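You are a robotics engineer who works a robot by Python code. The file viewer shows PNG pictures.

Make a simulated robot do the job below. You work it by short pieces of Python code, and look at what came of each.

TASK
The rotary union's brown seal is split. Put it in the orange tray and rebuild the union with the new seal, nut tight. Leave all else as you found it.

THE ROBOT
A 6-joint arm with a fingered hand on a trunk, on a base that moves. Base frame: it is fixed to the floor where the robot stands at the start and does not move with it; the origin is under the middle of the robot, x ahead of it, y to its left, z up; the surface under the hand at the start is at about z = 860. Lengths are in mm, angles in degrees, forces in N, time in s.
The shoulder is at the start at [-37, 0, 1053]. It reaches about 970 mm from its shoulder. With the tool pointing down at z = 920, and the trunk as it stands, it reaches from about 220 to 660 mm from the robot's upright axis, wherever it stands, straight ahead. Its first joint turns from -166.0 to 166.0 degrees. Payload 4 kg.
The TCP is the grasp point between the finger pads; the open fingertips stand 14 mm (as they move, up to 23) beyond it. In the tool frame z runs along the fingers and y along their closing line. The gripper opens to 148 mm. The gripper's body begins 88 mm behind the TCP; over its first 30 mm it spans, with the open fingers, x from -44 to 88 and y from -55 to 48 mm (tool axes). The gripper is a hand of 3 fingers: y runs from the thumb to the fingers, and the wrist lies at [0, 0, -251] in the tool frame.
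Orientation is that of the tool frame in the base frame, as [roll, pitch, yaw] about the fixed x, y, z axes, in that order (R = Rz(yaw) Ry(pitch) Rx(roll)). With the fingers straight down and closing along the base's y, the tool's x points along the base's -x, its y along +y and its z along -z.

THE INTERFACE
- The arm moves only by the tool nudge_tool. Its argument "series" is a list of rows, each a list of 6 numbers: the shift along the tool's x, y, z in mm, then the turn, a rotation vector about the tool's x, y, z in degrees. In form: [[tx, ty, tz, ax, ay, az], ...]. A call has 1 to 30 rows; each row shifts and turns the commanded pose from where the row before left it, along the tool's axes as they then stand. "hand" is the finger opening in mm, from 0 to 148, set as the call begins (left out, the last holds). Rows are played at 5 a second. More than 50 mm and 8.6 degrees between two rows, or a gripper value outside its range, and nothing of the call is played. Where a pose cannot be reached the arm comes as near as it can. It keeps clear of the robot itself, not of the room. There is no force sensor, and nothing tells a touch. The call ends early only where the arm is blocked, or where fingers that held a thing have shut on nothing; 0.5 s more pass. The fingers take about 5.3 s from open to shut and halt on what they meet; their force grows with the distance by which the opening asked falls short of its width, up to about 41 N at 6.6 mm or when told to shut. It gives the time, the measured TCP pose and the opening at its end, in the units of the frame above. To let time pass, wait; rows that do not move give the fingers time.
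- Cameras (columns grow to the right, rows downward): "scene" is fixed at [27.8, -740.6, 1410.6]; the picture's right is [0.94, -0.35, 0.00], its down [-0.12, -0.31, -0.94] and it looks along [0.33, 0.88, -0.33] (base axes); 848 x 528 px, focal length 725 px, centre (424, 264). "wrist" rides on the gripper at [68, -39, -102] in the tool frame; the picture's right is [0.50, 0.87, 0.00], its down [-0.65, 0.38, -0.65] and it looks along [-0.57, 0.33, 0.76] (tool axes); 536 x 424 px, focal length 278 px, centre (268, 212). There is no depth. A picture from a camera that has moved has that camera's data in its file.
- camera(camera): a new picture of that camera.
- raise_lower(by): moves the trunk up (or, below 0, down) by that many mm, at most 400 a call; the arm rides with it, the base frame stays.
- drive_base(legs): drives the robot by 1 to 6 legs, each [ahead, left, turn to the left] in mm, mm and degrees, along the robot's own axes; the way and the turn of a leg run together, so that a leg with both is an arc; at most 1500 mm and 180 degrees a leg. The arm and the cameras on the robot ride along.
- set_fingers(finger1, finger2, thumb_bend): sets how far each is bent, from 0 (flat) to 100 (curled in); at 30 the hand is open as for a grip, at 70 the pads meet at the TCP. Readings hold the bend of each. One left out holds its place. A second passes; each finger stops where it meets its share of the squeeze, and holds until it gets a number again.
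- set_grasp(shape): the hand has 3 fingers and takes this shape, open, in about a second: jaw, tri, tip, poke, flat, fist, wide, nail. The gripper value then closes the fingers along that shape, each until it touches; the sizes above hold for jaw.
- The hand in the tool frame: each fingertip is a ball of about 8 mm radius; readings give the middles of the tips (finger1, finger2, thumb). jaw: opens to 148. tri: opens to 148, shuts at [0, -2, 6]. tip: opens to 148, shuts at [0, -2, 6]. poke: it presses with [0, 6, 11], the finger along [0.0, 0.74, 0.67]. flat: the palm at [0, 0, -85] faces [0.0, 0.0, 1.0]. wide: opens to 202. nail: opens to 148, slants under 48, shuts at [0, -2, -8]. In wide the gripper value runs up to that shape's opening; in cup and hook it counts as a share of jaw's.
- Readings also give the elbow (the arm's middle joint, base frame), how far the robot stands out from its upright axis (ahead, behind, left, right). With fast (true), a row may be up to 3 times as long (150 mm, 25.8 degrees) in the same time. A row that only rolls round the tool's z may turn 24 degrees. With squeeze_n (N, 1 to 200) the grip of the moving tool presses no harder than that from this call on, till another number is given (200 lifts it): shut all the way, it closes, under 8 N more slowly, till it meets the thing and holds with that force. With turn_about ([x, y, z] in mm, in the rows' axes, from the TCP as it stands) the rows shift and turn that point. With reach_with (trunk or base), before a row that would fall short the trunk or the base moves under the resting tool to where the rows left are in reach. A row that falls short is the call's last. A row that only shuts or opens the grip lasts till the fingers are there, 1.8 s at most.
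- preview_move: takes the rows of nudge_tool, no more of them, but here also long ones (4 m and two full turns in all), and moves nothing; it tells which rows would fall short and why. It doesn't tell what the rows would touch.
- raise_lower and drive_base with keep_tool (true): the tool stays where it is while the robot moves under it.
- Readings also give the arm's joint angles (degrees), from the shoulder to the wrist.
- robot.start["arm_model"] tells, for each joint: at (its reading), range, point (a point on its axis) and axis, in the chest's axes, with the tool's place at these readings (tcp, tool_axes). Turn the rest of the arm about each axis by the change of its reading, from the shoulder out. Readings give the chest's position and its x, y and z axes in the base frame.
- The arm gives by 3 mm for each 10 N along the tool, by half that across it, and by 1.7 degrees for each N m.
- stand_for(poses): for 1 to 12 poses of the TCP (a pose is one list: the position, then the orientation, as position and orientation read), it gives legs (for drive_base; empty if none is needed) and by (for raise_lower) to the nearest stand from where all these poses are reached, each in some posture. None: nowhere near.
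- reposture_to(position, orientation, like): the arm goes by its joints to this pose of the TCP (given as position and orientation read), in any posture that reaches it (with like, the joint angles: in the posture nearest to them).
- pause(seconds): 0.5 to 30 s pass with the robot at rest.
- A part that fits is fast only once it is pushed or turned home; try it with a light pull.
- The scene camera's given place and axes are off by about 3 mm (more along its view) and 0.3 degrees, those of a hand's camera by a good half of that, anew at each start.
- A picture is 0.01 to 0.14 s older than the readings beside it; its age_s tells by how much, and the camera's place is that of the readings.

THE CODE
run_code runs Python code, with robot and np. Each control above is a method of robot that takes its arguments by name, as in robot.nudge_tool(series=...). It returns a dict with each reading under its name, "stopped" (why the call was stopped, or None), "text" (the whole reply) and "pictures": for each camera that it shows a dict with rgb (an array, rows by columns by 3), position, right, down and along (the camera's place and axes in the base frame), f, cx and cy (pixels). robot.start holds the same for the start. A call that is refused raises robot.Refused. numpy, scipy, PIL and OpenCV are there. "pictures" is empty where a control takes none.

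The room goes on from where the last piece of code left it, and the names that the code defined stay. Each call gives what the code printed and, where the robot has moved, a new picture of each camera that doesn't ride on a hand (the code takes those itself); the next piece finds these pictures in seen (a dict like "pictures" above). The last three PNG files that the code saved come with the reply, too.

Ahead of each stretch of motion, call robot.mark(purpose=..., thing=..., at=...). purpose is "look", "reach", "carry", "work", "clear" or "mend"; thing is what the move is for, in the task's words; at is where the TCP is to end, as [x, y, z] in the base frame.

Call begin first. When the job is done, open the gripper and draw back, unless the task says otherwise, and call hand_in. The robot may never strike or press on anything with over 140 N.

Request:
begin()

```text
The code runs in /workdir/runs/start0.
clock: 0.0
position: [227.9, 354.9, 1153.4]
orientation: [179.9, 0.0, -180.0]
gripper_width: 148.1
shape: jaw
bend: [30.0, 30.0, 30.0]
fingertips: [[71.0, 41.2, 6.4], [-71.1, 41.5, 6.6], [0.7, -82.5, 6.0]]
joint angles: [-60.7, 3.4, 0.0, 89.4, -9.0, 82.3, -28.5]
elbow: [63.1, 52.0, 1413.7]
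trunk travel left (down, up): [-205.0, 112.0]
robot x, y, heading: [0.3, 2.5, -0.0]
stands out: [311.0, 308.0, 408.0, 260.0]
chest position: [-66.0, -0.4, 1058.2]
chest axes: [[0.9842, 0.0, -0.177], [0.0, 1.0, 0.0], [0.177, 0.0, 0.9842]]
at 0 s; pictures: scene
```

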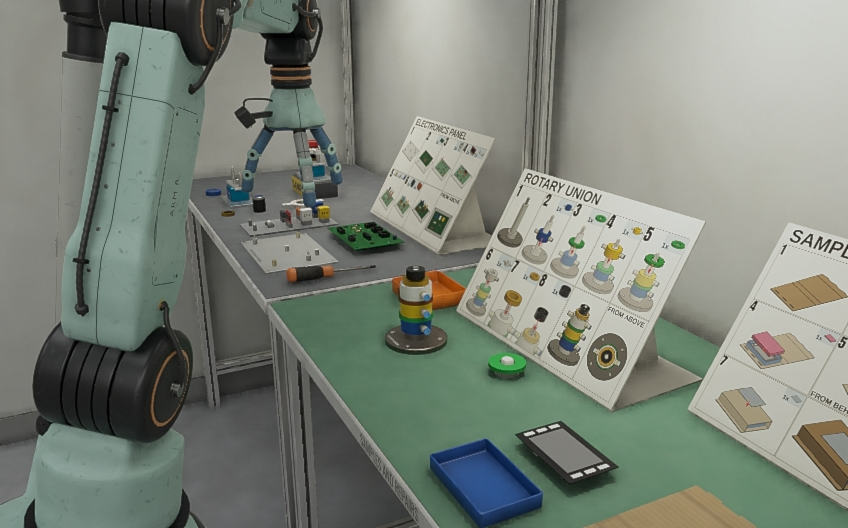

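```python
from PIL import Image
import cv2
print(robot.start.keys())
print(robot.start['arm_model'])
s=robot.camera(camera='scene')['pictures']['scene']
w=robot.camera(camera='wrist')['pictures']['wrist']
print({k:v for k,v in s.items() if k!='rgb'})
print({k:v for k,v in w.items() if k!='rgb'})
def crop(p,box,z,name):
    im=Image.fromarray(p['rgb'] if isinstance(p,dict) else p).crop(box)
    im=im.resize((im.width*z,im.height*z),Image.BICUBIC); im.save(name)
crop(s,(450,160,720,420),4,'a.png')
crop(s,(370,250,540,390),6,'b.png')
crop(w,(0,0,536,424),2,'c.png')
```

```text
dict_keys(['stopped', 'text', 'clock', 'position', 'orientation', 'gripper_width', 'shape', 'bend', 'fingertips', 'joint angles', 'elbow', 'trunk travel left (down, up)', 'robot x, y, heading', 'stands out', 'chest position', 'chest axes', 'pictures', 'arm_model'])
{'at': [-60.73, 3.38, 0.0, 89.37, -8.97, 82.29, -28.46], 'range': [[-164.0, 164.0], [-84.0, 118.0], [0.0, 0.0], [2.0, 147.0], [-164.0, 164.0], [-115.0, 115.0], [-172.0, 172.0]], 'point': [[30.0, 0.0, -167.5], [30.0, 0.0, 0.0], [33.2, 5.8, 112.1], [59.3, 52.4, 371.5], [114.2, 150.3, 404.2], [229.0, 355.1, 392.9], [241.4, 355.1, 324.0]], 'axis': [[0.0, 0.0, -1.0], [-0.8723, 0.4889, 0.0], [0.0, 0.0, 0.0], [-0.8723, 0.4889, 0.0], [0.4883, 0.8713, -0.0481], [-0.8653, 0.4764, -0.1558], [0.1774, 0.0004, -0.9841]], 'slides': [False, False, False, False, False, False, False], 'tcp': [273.5, 355.2, 146.2], 'tool_axes': [[-0.9841, -0.0001, -0.1774], [-0.0002, 1.0, 0.0003], [0.1774, 0.0004, -0.9841]]}
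{'position': array([  27.8, -740.6, 1410.6]), 'right': array([ 0.9352, -0.3542,  0.    ]), 'down': array([-0.1167, -0.3081, -0.9442]), 'along': array([ 0.3344,  0.8829, -0.3295]), 'f': 725.3, 'cx': 424.0, 'cy': 264.0, 'age_s': 0.028}
{'position': array([ 162. ,  315.6, 1257.2]), 'right': array([-0.4992,  0.8665,  0.    ]), 'down': array([0.6544, 0.377 , 0.6555]), 'along': array([ 0.5679,  0.3272, -0.7552]), 'f': 278.0, 'cx': 268.0, 'cy': 212.0, 'age_s': 0.025}
at 0 s; pictures: a.png, b.png, c.png
```

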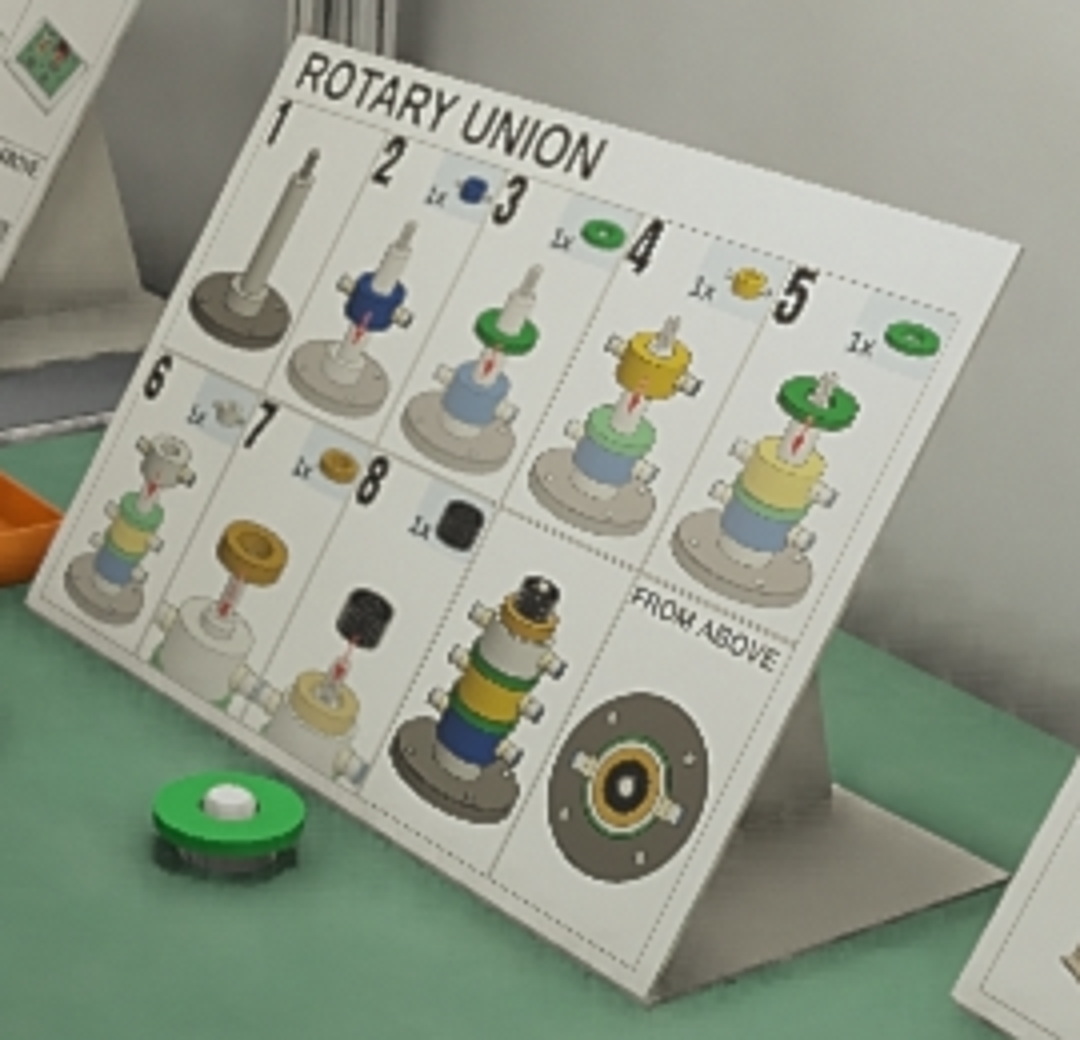

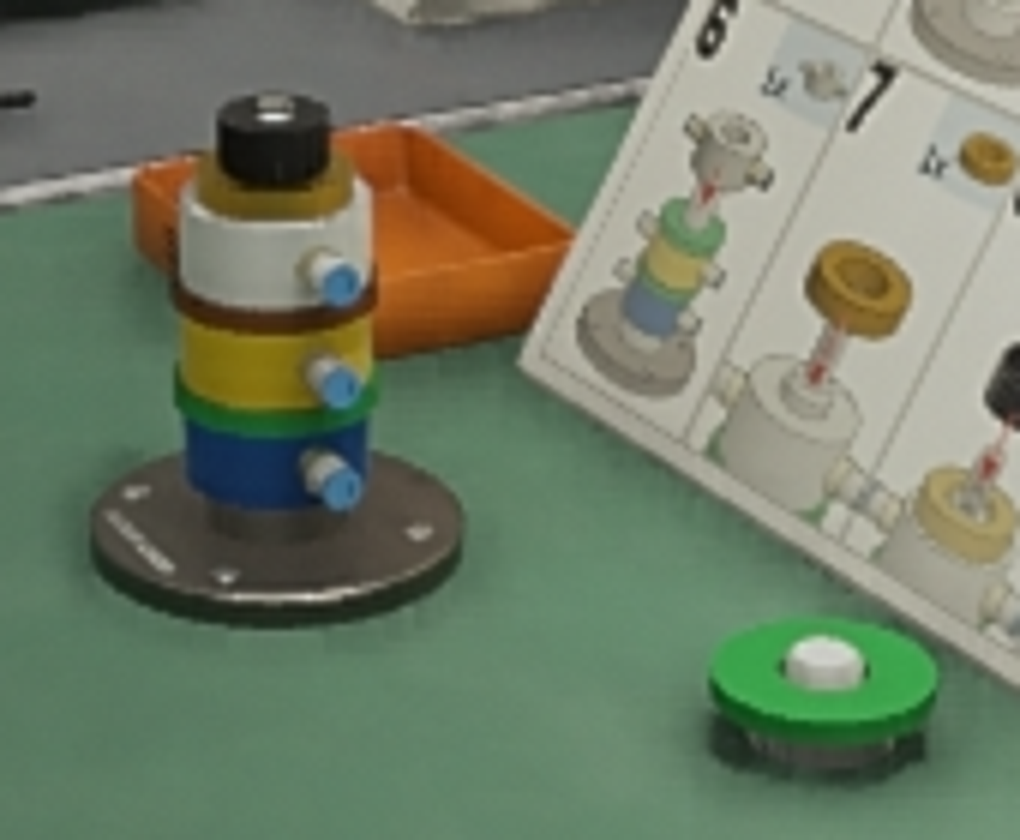

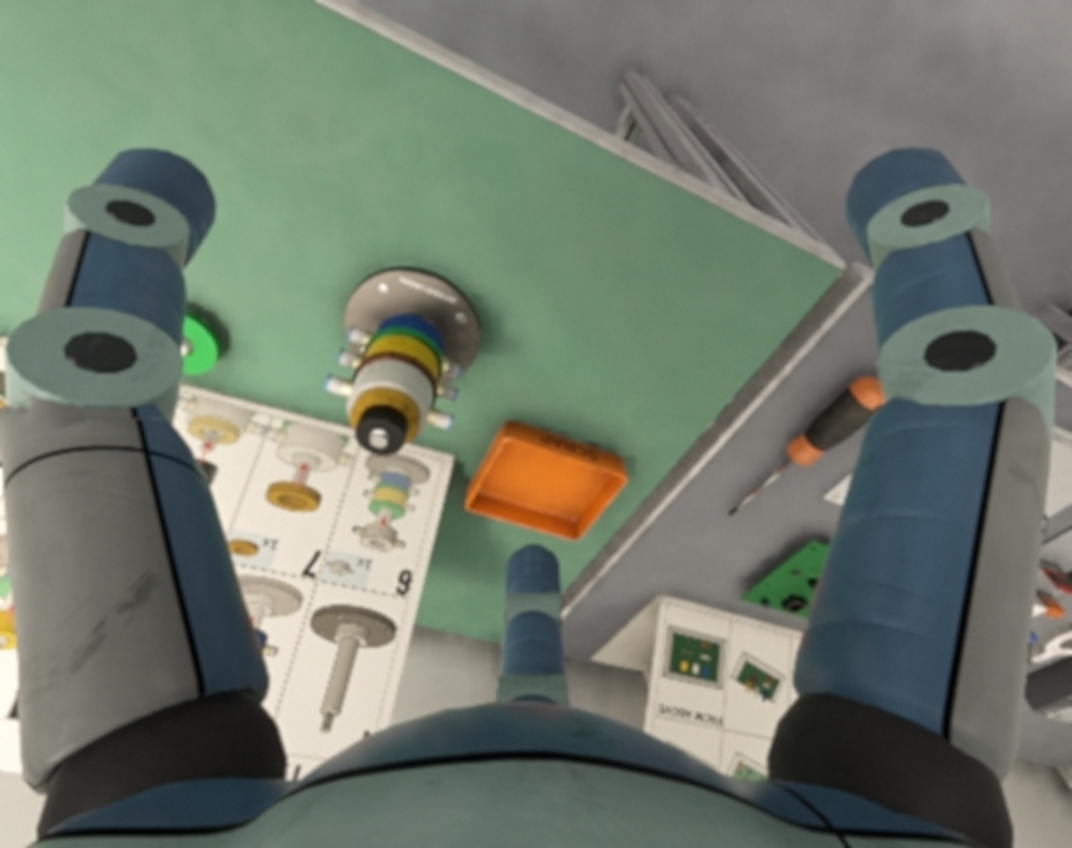

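```python
from scipy.spatial.transform import Rotation as Rot
def ray(p,u,v):
    d=p['along']+p['right']*(u-p['cx'])/p['f']+p['down']*(v-p['cy'])/p['f']
    return np.array(p['position'],float),d/np.linalg.norm(d)
def onz(p,u,v,z):
    o,d=ray(p,u,v); return o+d*(z-o[2])/d[2]
def proj(p,X):
    X=np.array(X,float)-p['position']; z=X@p['along']
    return np.stack([p['cx']+p['f']*(X@p['right'])/z,p['cy']+p['f']*(X@p['down'])/z],-1)
def tri(*obs):
    A=np.zeros((3,3));b=np.zeros(3);rs=[]
    for p,u,v in obs:
        o,d=ray(p,u,v);M=np.eye(3)-np.outer(d,d);A+=M;b+=M@o;rs.append((o,M))
    X=np.linalg.solve(A,b); return X.round(1),[round(float(np.linalg.norm(M@(X-o))),1) for o,M in rs]
s0,w0=s,w
print('nut top',tri((s,370+274/6,250+105/6),(w,379/2,437/2)))
print('seal peg',tri((s,370+826/6,250+655/6),(w,186/2,349/2)))
print('tray corner',tri((s,370+135/6,250+172/6),(w,627/2,459/2)))
print('tray corner',tri((s,370+408/6,250+123/6),(w,577/2,539/2)))
print('tray corner',tri((s,370+580/6,250+236/6),(w,466/2,508/2)))
print('board corner',tri((s,370+520/6,250+368/6),(w,453/2,455/2)))
print('table corner',tri((s,268,304),(w,848/2,268/2)))
print('bolt',tri((s,370+228/6,250+576/6),(w,383/2,288/2)))
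print('bolt',tri((s,370+136/6,250+491/6),(w,460/2,317/2)))
crop(s,(380,255,455,360),10,'a.png')
crop(w,(150,120,260,240),8,'b.png')
```

```text
nut top (array([422.2, 348.1, 997.1]), [4.0, 4.0])
seal peg (array([522.9, 194.2, 879.3]), [3.8, 3.8])
tray corner (array([447.1, 572.5, 890.9]), [11.7, 11.7])
tray corner (array([562.7, 595.7, 890.4]), [4.2, 4.2])
tray corner (array([573.2, 469.7, 892.4]), [3.7, 3.7])
board corner (array([537.7, 435.9, 864.8]), [3.6, 3.6])
table corner (array([207.9, 612.7, 862.5]), [2.1, 2.1])
bolt (array([395.4, 314. , 871.5]), [3.2, 3.2])
bolt (array([388.2, 375.1, 872.9]), [3.2, 3.2])
at 0 s; pictures: a.png, b.png
```

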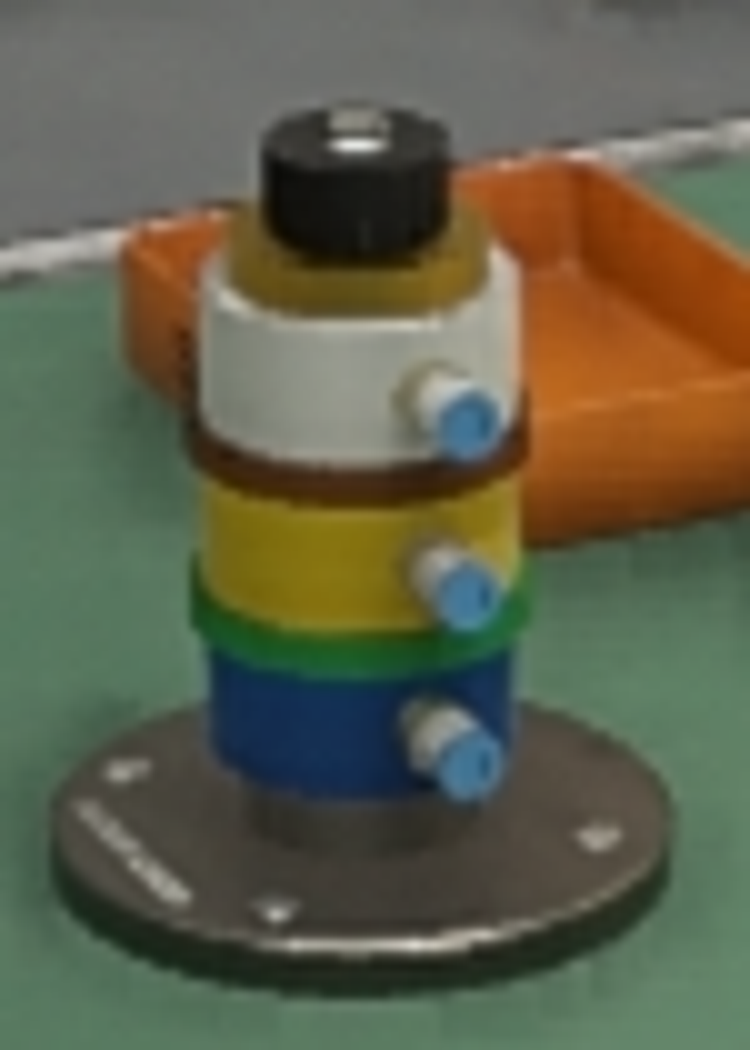

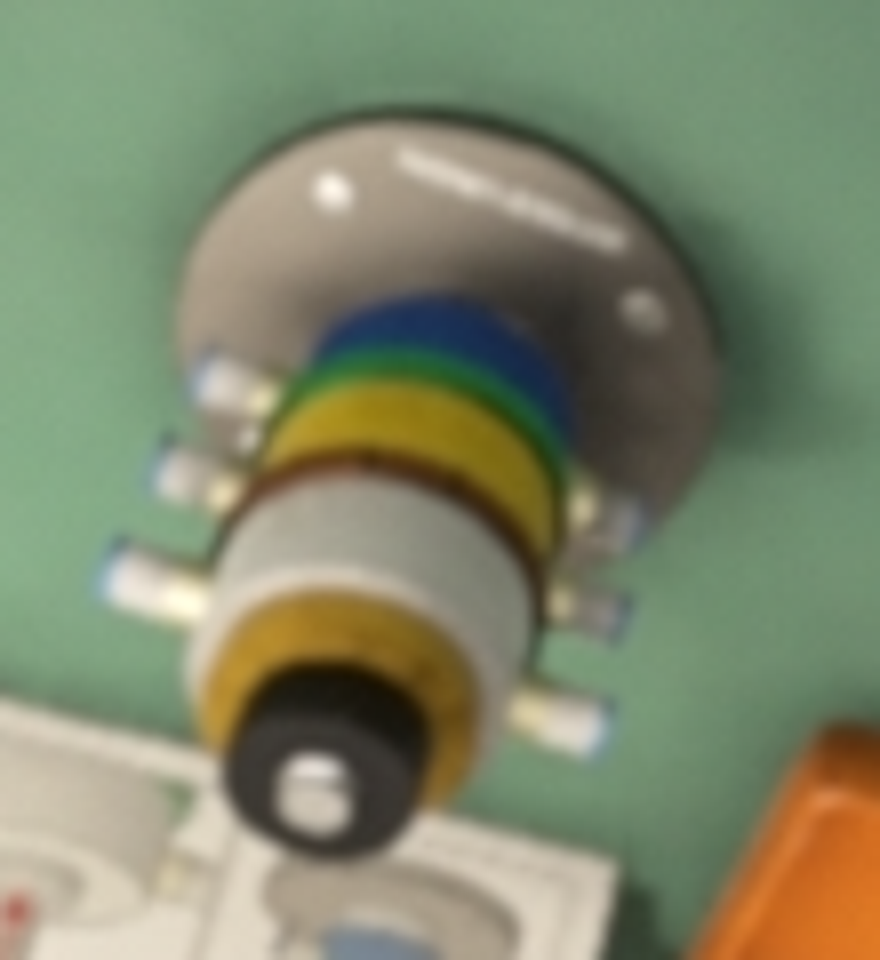

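```python
from PIL import ImageDraw
def circ(c,r,z,n=90):
    a=np.linspace(0,2*np.pi,n,endpoint=False)
    return np.stack([c[0]+r*np.cos(a),c[1]+r*np.sin(a),np.full(n,z)],1)
def overlay(p,box,z,name,ptsets,cols=None):
    im=Image.fromarray(p['rgb']).crop(box); im=im.resize((im.width*z,im.height*z),Image.BICUBIC)
    d=ImageDraw.Draw(im)
    for i,P in enumerate(ptsets):
        uv=proj(p,np.atleast_2d(P))
        for u,v in uv:
            x=(u-box[0])*z;y=(v-box[1])*z
            d.ellipse([x-1,y-1,x+1,y+1],fill=(cols[i] if cols else ['red','cyan','magenta'][i%3]))
    im.save(name)
# wrist-only positions on known heights
for n,u,v,z in [('tray',505/2,421/2,885),('tray',627/2,470/2,885),('tray',577/2,539/2,885),('tray',466/2,508/2,885),('board',453/2,455/2,860),('board',183/2,385/2,860),('edge',330/2,0,860),('corner',848/2,268/2,860)]:
    print(n,onz(w,u,v,z).round(0))
for n,u,v,z in [('board',457,311,864),('board',613,410,864),('blue tray',429,457,885),('blue',485,438,885),('disp',560,421,870),('disp',516,435,870)]:
    print(n,onz(s,u,v,z).round(0))
c=onz(s,380+36.2,255+82.3,874)[:2];print(c)
stack=[(55,864),(55,874),(27,888),(29,912),(29,918),(29,942),(29,948),(27,972),(22,972),(22,982),(16,982),(16,1001)]
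overlay(s,(380,255,455,360),10,'a.png',[circ(c,r,z) for r,z in stack])
crop(s,(220,60,360,220),6,'b.png')
print(robot.stand_for(poses=[[425,349,1060,180,0,180],[425,349,950,180,0,180],[523,194,890,180,0,180],[523,194,950,180,0,180],[340,230,880,180,0,180]])['text'])
print(robot.stand_for(poses=[[425,349,1060,180,0,180],[510,520,900,180,0,180],[510,520,980,180,0,180],[523,194,890,180,0,180],[340,230,880,180,0,180]])['text'])
print(robot.stand_for(poses=[[510,520,890,180,0,180]])['text'])
```

```text
tray [453. 451. 885.]
tray [449. 581. 885.]
tray [562. 597. 885.]
tray [576. 472. 885.]
board [537. 437. 860.]
board [578. 192. 860.]
edge [242. 227. 860.]
corner [206. 615. 860.]
board [545. 444. 864.]
board [611.  26. 864.]
blue tray [308. -18. 885.]
blue [392.  -4. 885.]
disp [518.  19. 870.]
disp [444.   9. 870.]
[422.49252198 339.8324889 ]
legs: []
by: 100.0
legs: [[75.0, 150.0, 0.0]]
by: 100.0
legs: [[150.0, 150.0, 0.0]]
by: 0.0
at 0 s; pictures: scene, a.png, b.png
```

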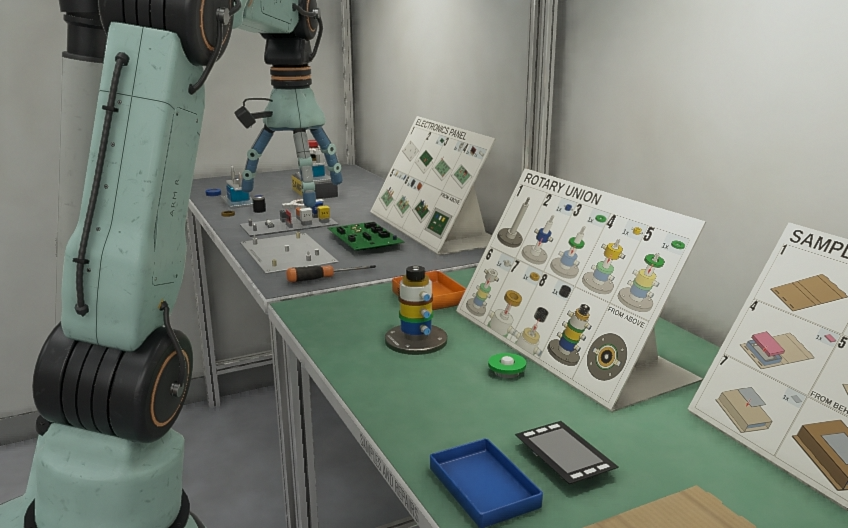

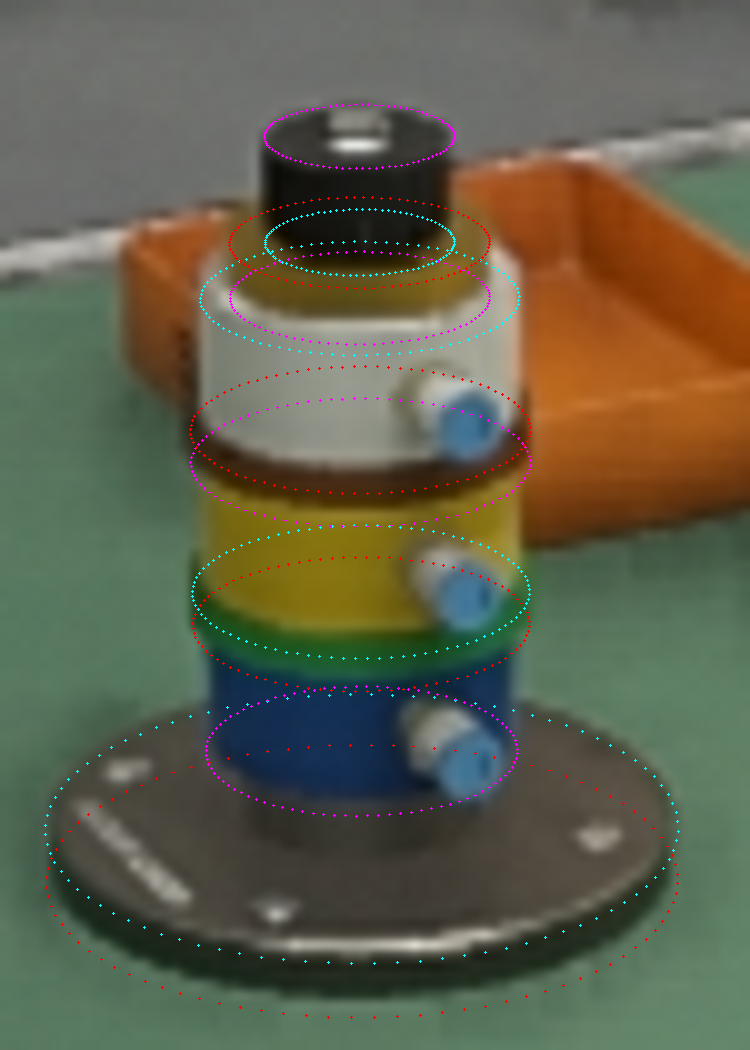

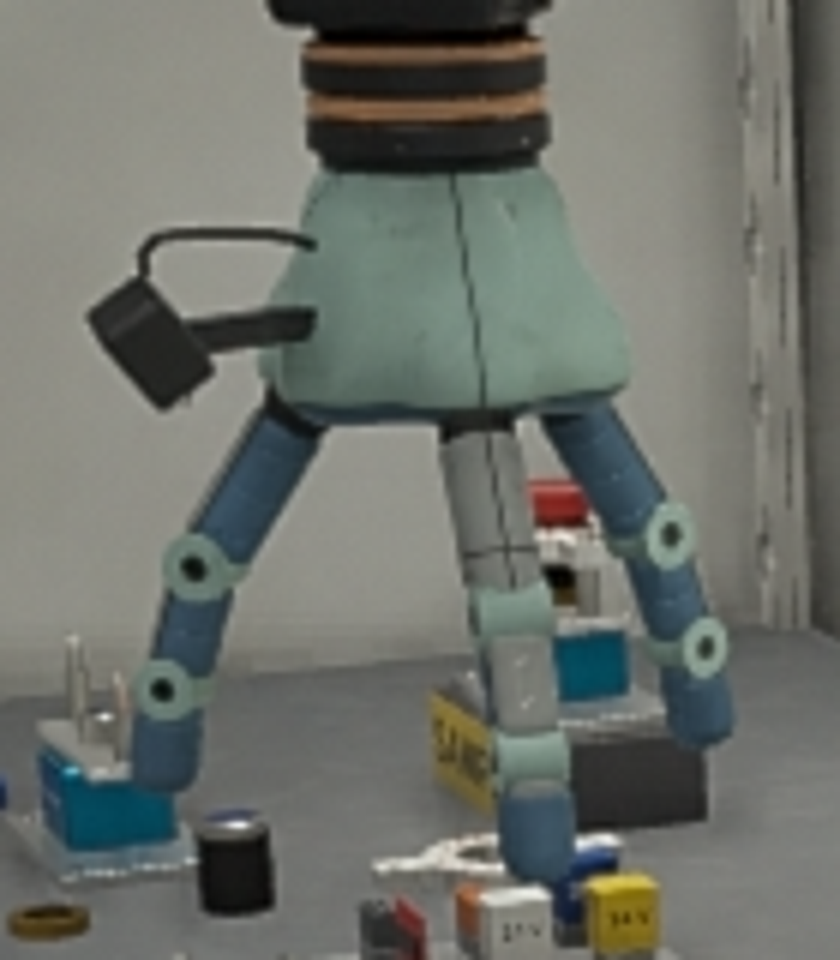

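```python
print('leg foot',onz(w,628/2,72/2,0).round(0),onz(w,680/2,97/2,0).round(0),onz(w,618/2,130/2,0).round(0))
st=robot.start
def Rof(o): return Rot.from_euler('xyz',o,degrees=True)
def Rdown(yaw): return Rot.from_euler('xyz',[180,0,yaw],degrees=True)
P=np.array(st['position']);R=Rof(st['orientation'])
tips=P+R.apply(np.array(st['fingertips']))
print((proj(s,tips)-[220,60])*6)
def prev(targets):
    rows=[];p=P.copy()
    for t in targets:
        rows.append(list(R.inv().apply(np.array(t)-p))+[0,0,0]);p=np.array(t,float)
    print(robot.preview_move(series=rows)['text'])
for dy in (170,200):
    T=np.array([[425,349,1070],[425,349,950],[425,349,1040],[510,520,1000],[510,520,885],[510,520,1050],[480,250,1050],[523,194,890],[330,200,880],[320,470,880]],float);T[:,1]-=dy
    prev(T)
crop(s,(150,280,470,528),3,'a.png')
crop(w,(280,10,460,150),5,'b.png')
```

```text
leg foot [238. 565.   0.] [221. 679.   0.] [331. 607.   0.]
[[141.85706959 776.90839611]
 [674.78955701 734.28610475]
 [508.29469178 863.80323275]]
every row is in reach
fingertips at the last pose, as now bent (base frame): [[250.0, 341.0, 875.0], [392.0, 341.0, 875.0], [321.0, 218.0, 875.0]]
every row is in reach
fingertips at the last pose, as now bent (base frame): [[250.0, 311.0, 875.0], [392.0, 311.0, 875.0], [321.0, 188.0, 875.0]]
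at 0 s; pictures: scene, a.png, b.png
```

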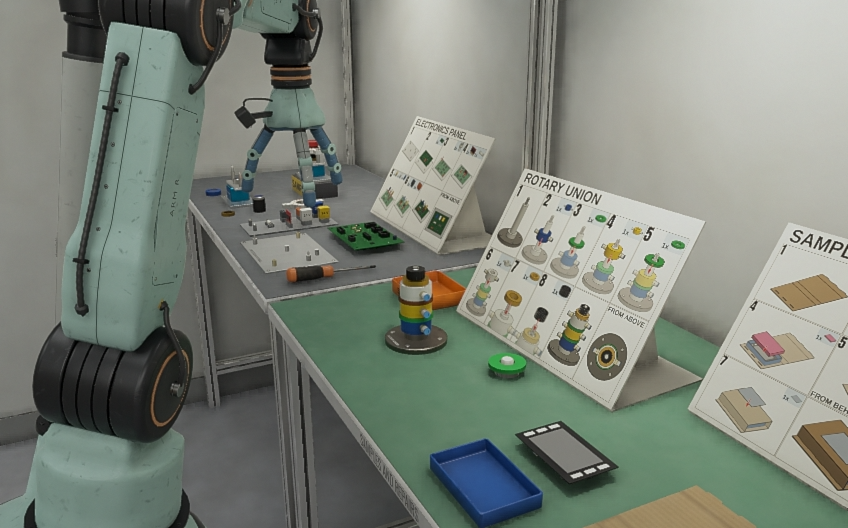

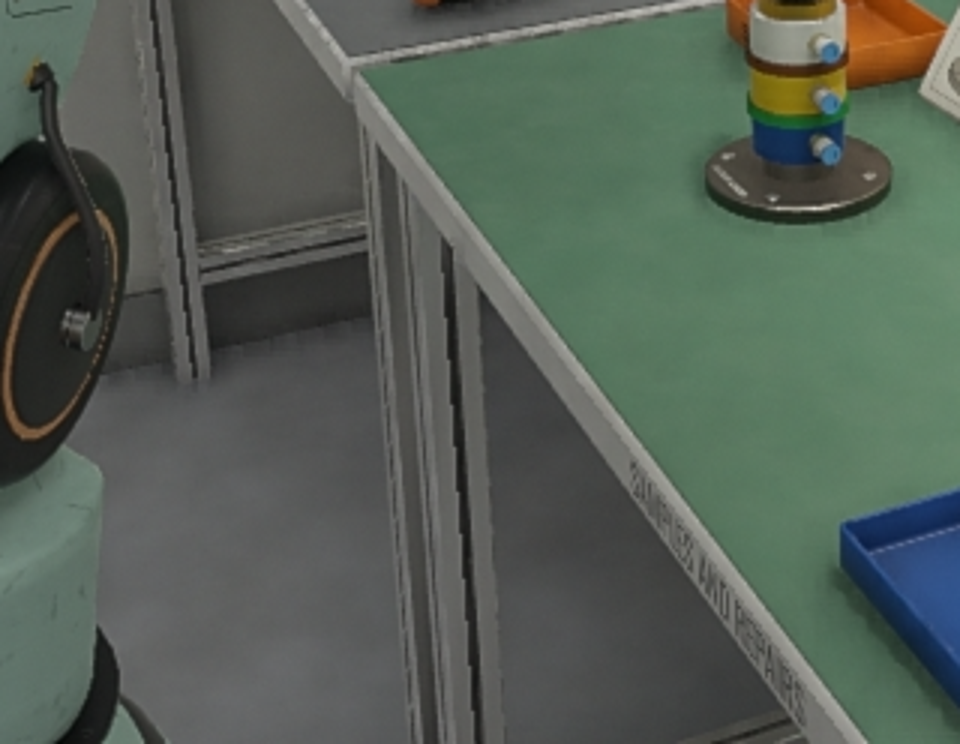

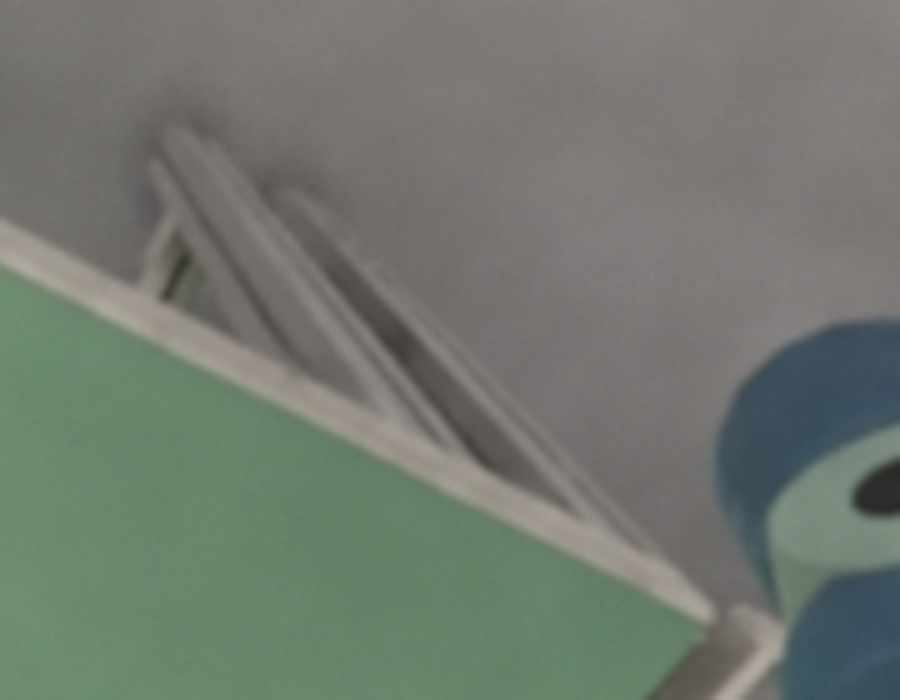

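```python
robot.mark(purpose='reach',thing='nut of the rotary union',at=[228,355,1153])
st=robot.drive_base(legs=[[0,180,0]],keep_tool=True)
print(st['text'])
views=[]
def snap(tag=''):
    r=robot.camera(camera='wrist'); p=r['pictures']['wrist']; p['tag']=tag
    for k in ('position','orientation','fingertips','gripper_width'):
        p['r_'+k]=r.get(k,st.get(k))
    views.append(p); return p
def scn(): return robot.camera(camera='scene')['pictures']['scene']
w=snap('after drive'); print({k:v for k,v in w.items() if k!='rgb'})
crop(w,(0,0,536,424),2,'c.png')
```

```text
clock: 4.1
position: [228.7, 352.8, 1155.3]
orientation: [179.8, 0.0, -180.0]
gripper_width: 148.1
shape: jaw
bend: [30.0, 30.0, 30.0]
fingertips: [[71.0, 41.2, 6.4], [-71.1, 41.5, 6.6], [0.7, -82.5, 6.0]]
joint angles: [-41.3, -18.4, 0.0, 110.4, -6.8, 80.3, -48.0]
elbow: [-31.5, 121.7, 1424.2]
trunk travel left (down, up): [-205.0, 112.0]
robot x, y, heading: [0.0, 177.0, -0.1]
stands out: [311.0, 308.0, 344.0, 260.0]
chest position: [-66.7, 176.8, 1059.1]
chest axes: [[0.9842, 0.0, -0.177], [0.0, 1.0, 0.0002], [0.177, -0.0002, 0.9842]]
{'position': array([ 160.9,  313.1, 1257.7]), 'right': array([-4.990e-01,  8.666e-01,  6.000e-04]), 'down': array([0.6563, 0.3774, 0.6532]), 'along': array([ 0.5659,  0.3263, -0.7571]), 'f': 278.0, 'cx': 268.0, 'cy': 212.0, 'age_s': 0.05, 'tag': 'after drive', 'r_position': [228.7, 352.8, 1155.3], 'r_orientation': [179.8, 0.0, -180.0], 'r_fingertips': [[71.0, 41.2, 6.4], [-71.1, 41.5, 6.6], [0.7, -82.5, 6.0]], 'r_gripper_width': 148.1}
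at 4 s; pictures: scene, c.png
```

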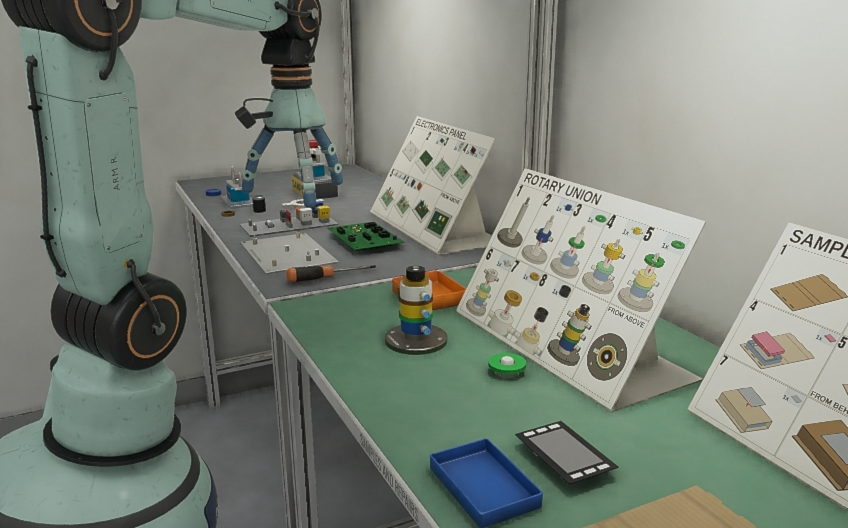

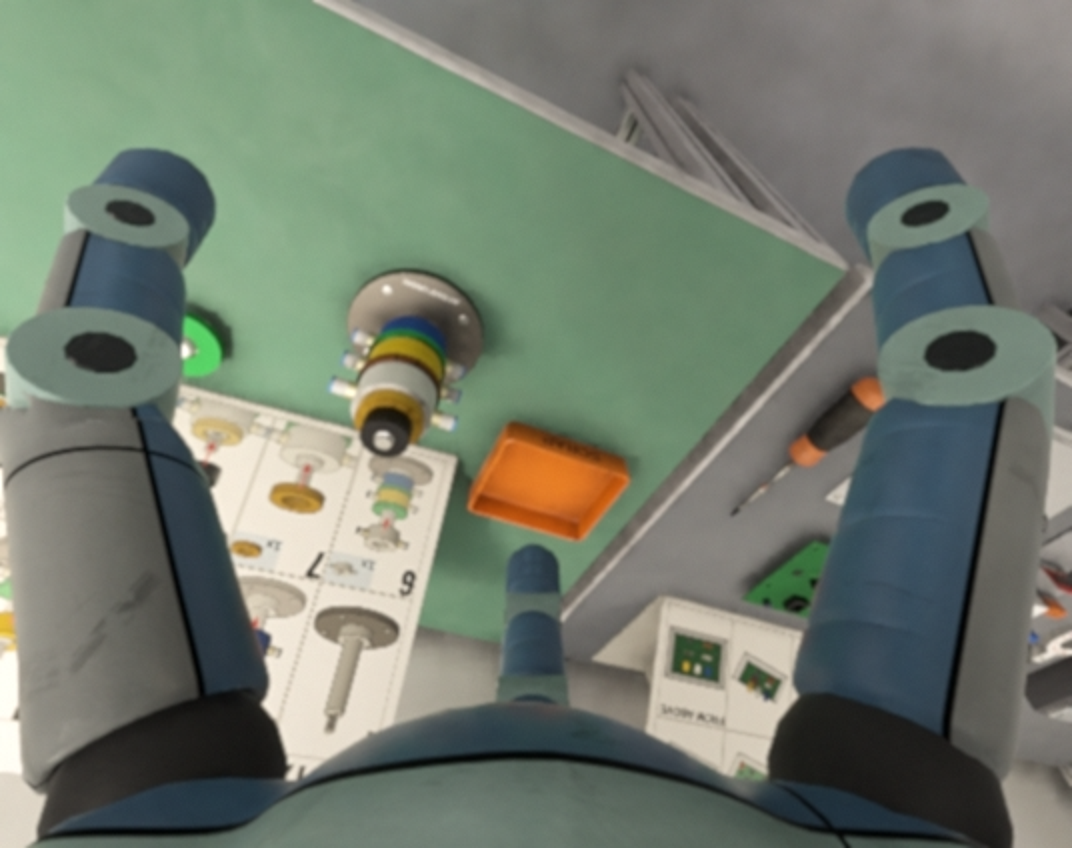

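```python
cmd=np.array([229.0,353.0,1155.0,180.0]); log=[]
def rows_to(wps,step=30,astep=8.4,start=None):
    c=(cmd if start is None else start).copy(); rows=[]
    for wp in wps:
        stp=wp[4] if len(wp)>4 else step
        t=np.array(wp[:4],float); d=t-c
        n=int(max(1,np.ceil(np.linalg.norm(d[:3])/stp-1e-6),np.ceil(abs(d[3])/astep-1e-6)))
        for i in range(n):
            rows.append([float(x) for x in Rdown(c[3]).inv().apply(d[:3]/n)]+[0.0,0.0,float(-d[3]/n)]); c=c+d/n
    return rows,c
def report():
    e=np.array(st['position'])-cmd[:3]; rv=(Rof(st['orientation'])*Rdown(cmd[3]).inv()).as_rotvec(degrees=True)
    log.append((cmd.copy(),e,rv))
    print('t',st['clock'],'cmd',cmd.round(1),'err',e.round(1),'rot',rv.round(2),'w',st['gripper_width'],'j7',st['joint angles'][6],'stop',st['stopped'])
def go(wps,step=30,astep=8.4,extra=0,**kw):
    global cmd,st
    rows,c=rows_to(wps,step,astep); rows+= [[0.0]*6]*extra
    assert len(rows)<=30,len(rows)
    st=robot.nudge_tool(series=rows,**kw); cmd=c; report()
    if st['stopped']: print(st['text'])
    return st
robot.mark(purpose='reach',thing='nut of the rotary union',at=[421,350,1040])
go([[325,352,1120,105]],hand=62); w1=snap('a1'); s1=scn()
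go([[395,351,1080,30]]); w2=snap('a2'); s2=scn()
go([[421,350,1040,-50]]); w3=snap('a3'); s3=scn()
print(st['text'])
for p,n in ((w1,'a'),(w2,'b'),(w3,'c')): crop(p,(0,0,536,424),2,n+'.png')
```

```text
t 6.3 cmd [ 325.  352. 1120.  105.] err [ 0.7 -0.8 -0.7] rot [0.17 0.15 0.2 ] w 55.7 j7 15.6 stop None
t 8.5 cmd [ 395.  351. 1080.   30.] err [ 0.2  0.7 -0. ] rot [-0.03  0.45  0.3 ] w 60.4 j7 85.7 stop None
t 10.9 cmd [ 421.  350. 1040.  -50.] err [-1.3  0.1 -0.8] rot [0.01 0.14 0.1 ] w 60.4 j7 164.1 stop None
clock: 10.9
position: [419.7, 350.1, 1039.2]
orientation: [179.9, 0.1, -49.9]
gripper_width: 60.4
shape: jaw
bend: [53.0, 53.0, 54.0]
fingertips: [[33.9, 19.3, 6.8], [-33.3, 20.0, 5.8], [0.4, -37.9, 5.4]]
joint angles: [-22.8, 9.5, 0.0, 94.9, -4.2, 66.3, 164.1]
elbow: [117.4, 216.6, 1392.8]
joints allow a turn about the tool's z of: [0.0, -330.0]
trunk travel left (down, up): [-205.0, 112.0]
robot x, y, heading: [0.0, 177.1, -0.1]
stands out: [524.0, 308.0, 344.0, 260.0]
chest position: [-66.8, 176.9, 1059.1]
chest axes: [[0.9842, 0.0, -0.1769], [0.0, 1.0, 0.0], [0.1769, 0.0, 0.9842]]
at 11 s; pictures: scene, a.png, b.png, c.png
```

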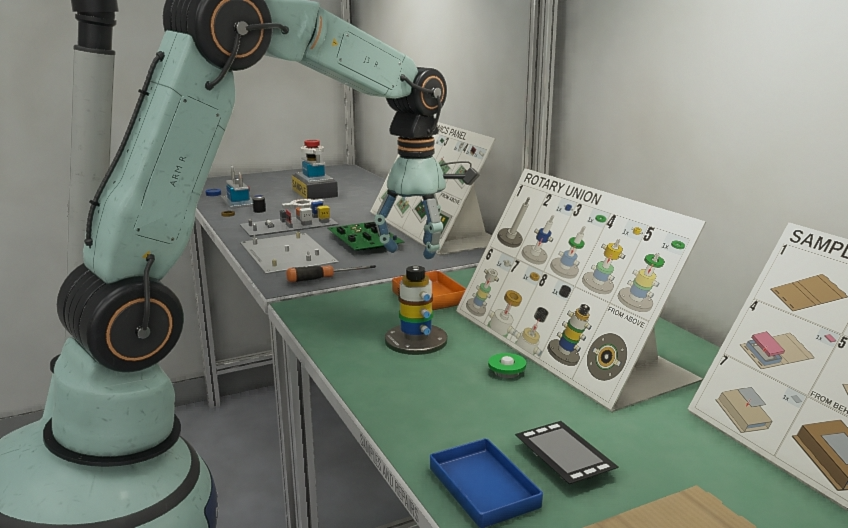

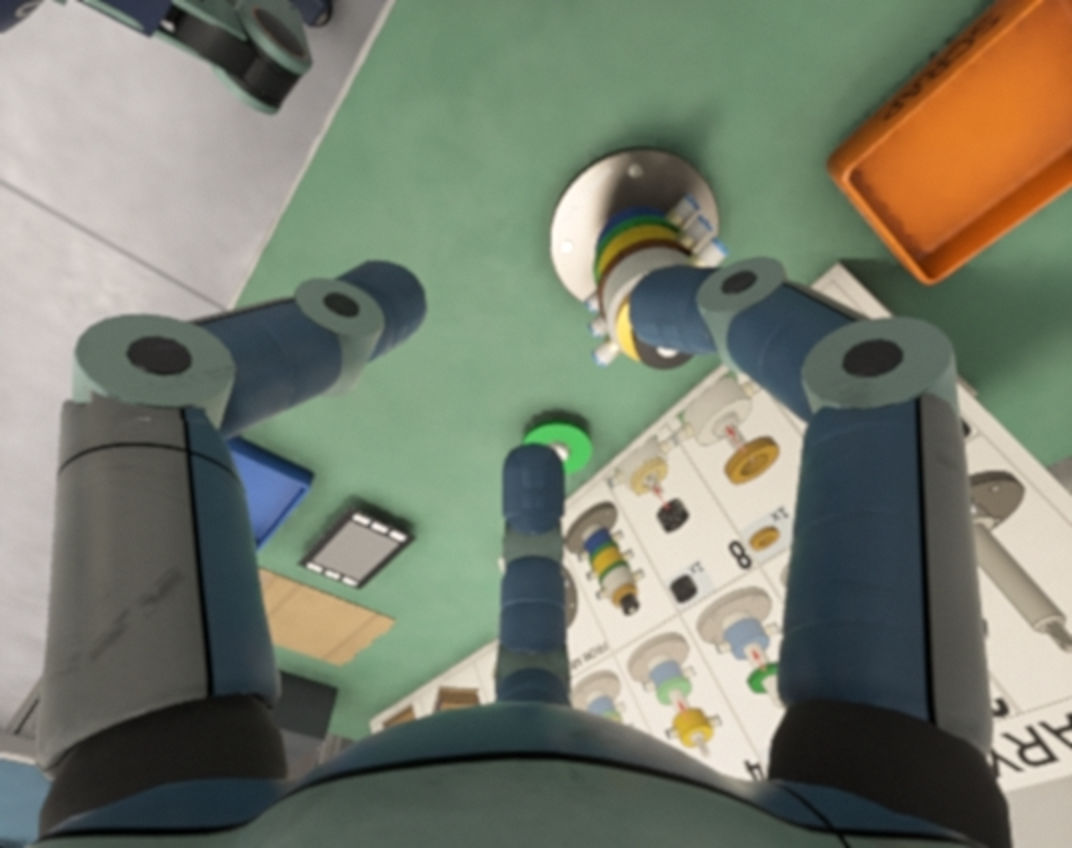

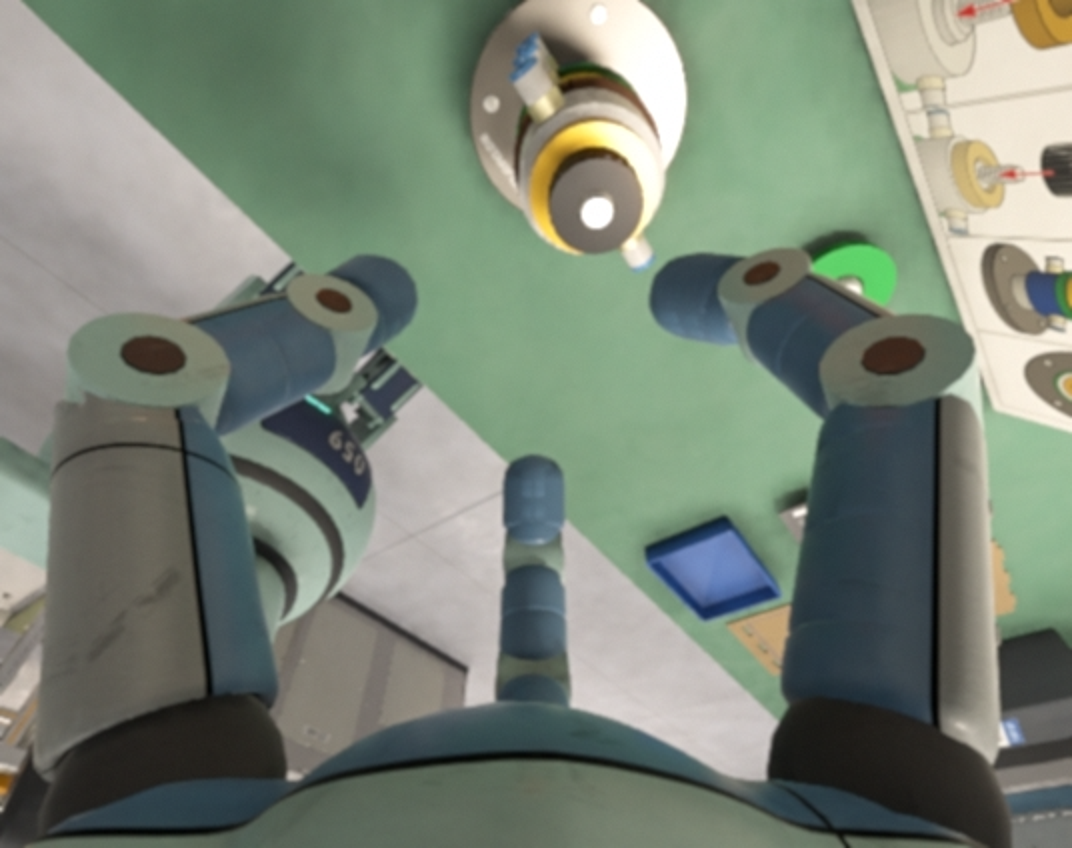

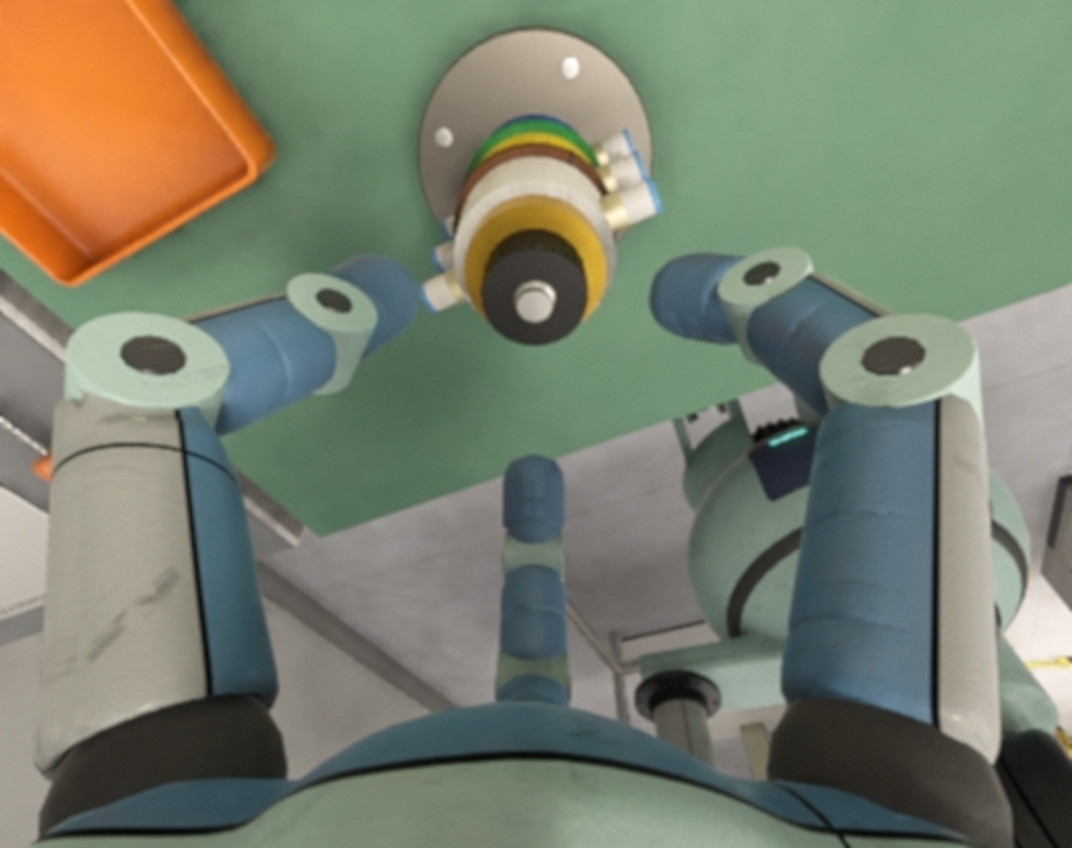

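```python
for p in views:
    R=Rof(p['r_orientation']);print(p['r_position'],p['r_orientation'],R.inv().apply(p['position']-np.array(p['r_position'])).round(2),R.inv().apply(p['along']).round(4),R.inv().apply(p['right']).round(4))
crop(w1,(260,65,380,195),8,'a.png')
crop(w2,(228,0,353,140),8,'b.png')
crop(w3,(200,5,340,180),6,'c.png')
```

```text
[228.7, 352.8, 1155.3] [179.8, 0.0, -180.0] [  67.8   -39.34 -102.54] [-0.5659  0.3237  0.7582] [0.499  0.8666 0.0024]
[325.7, 351.2, 1119.3] [-179.9, -0.2, 105.2] [  67.84  -39.15 -102.6 ] [-0.5666  0.3263  0.7567] [4.993e-01 8.664e-01 2.000e-04]
[395.2, 351.7, 1080.0] [-179.8, 0.4, 30.3] [  67.31  -39.25 -101.44] [-0.5655  0.3278  0.7568] [ 0.4988  0.8667 -0.0027]
[419.7, 350.1, 1039.2] [179.9, 0.1, -49.9] [  69.1   -37.69 -104.09] [-0.5656  0.3273  0.757 ] [ 5.005e-01  8.657e-01 -2.000e-04]
at 11 s; pictures: a.png, b.png, c.png
```

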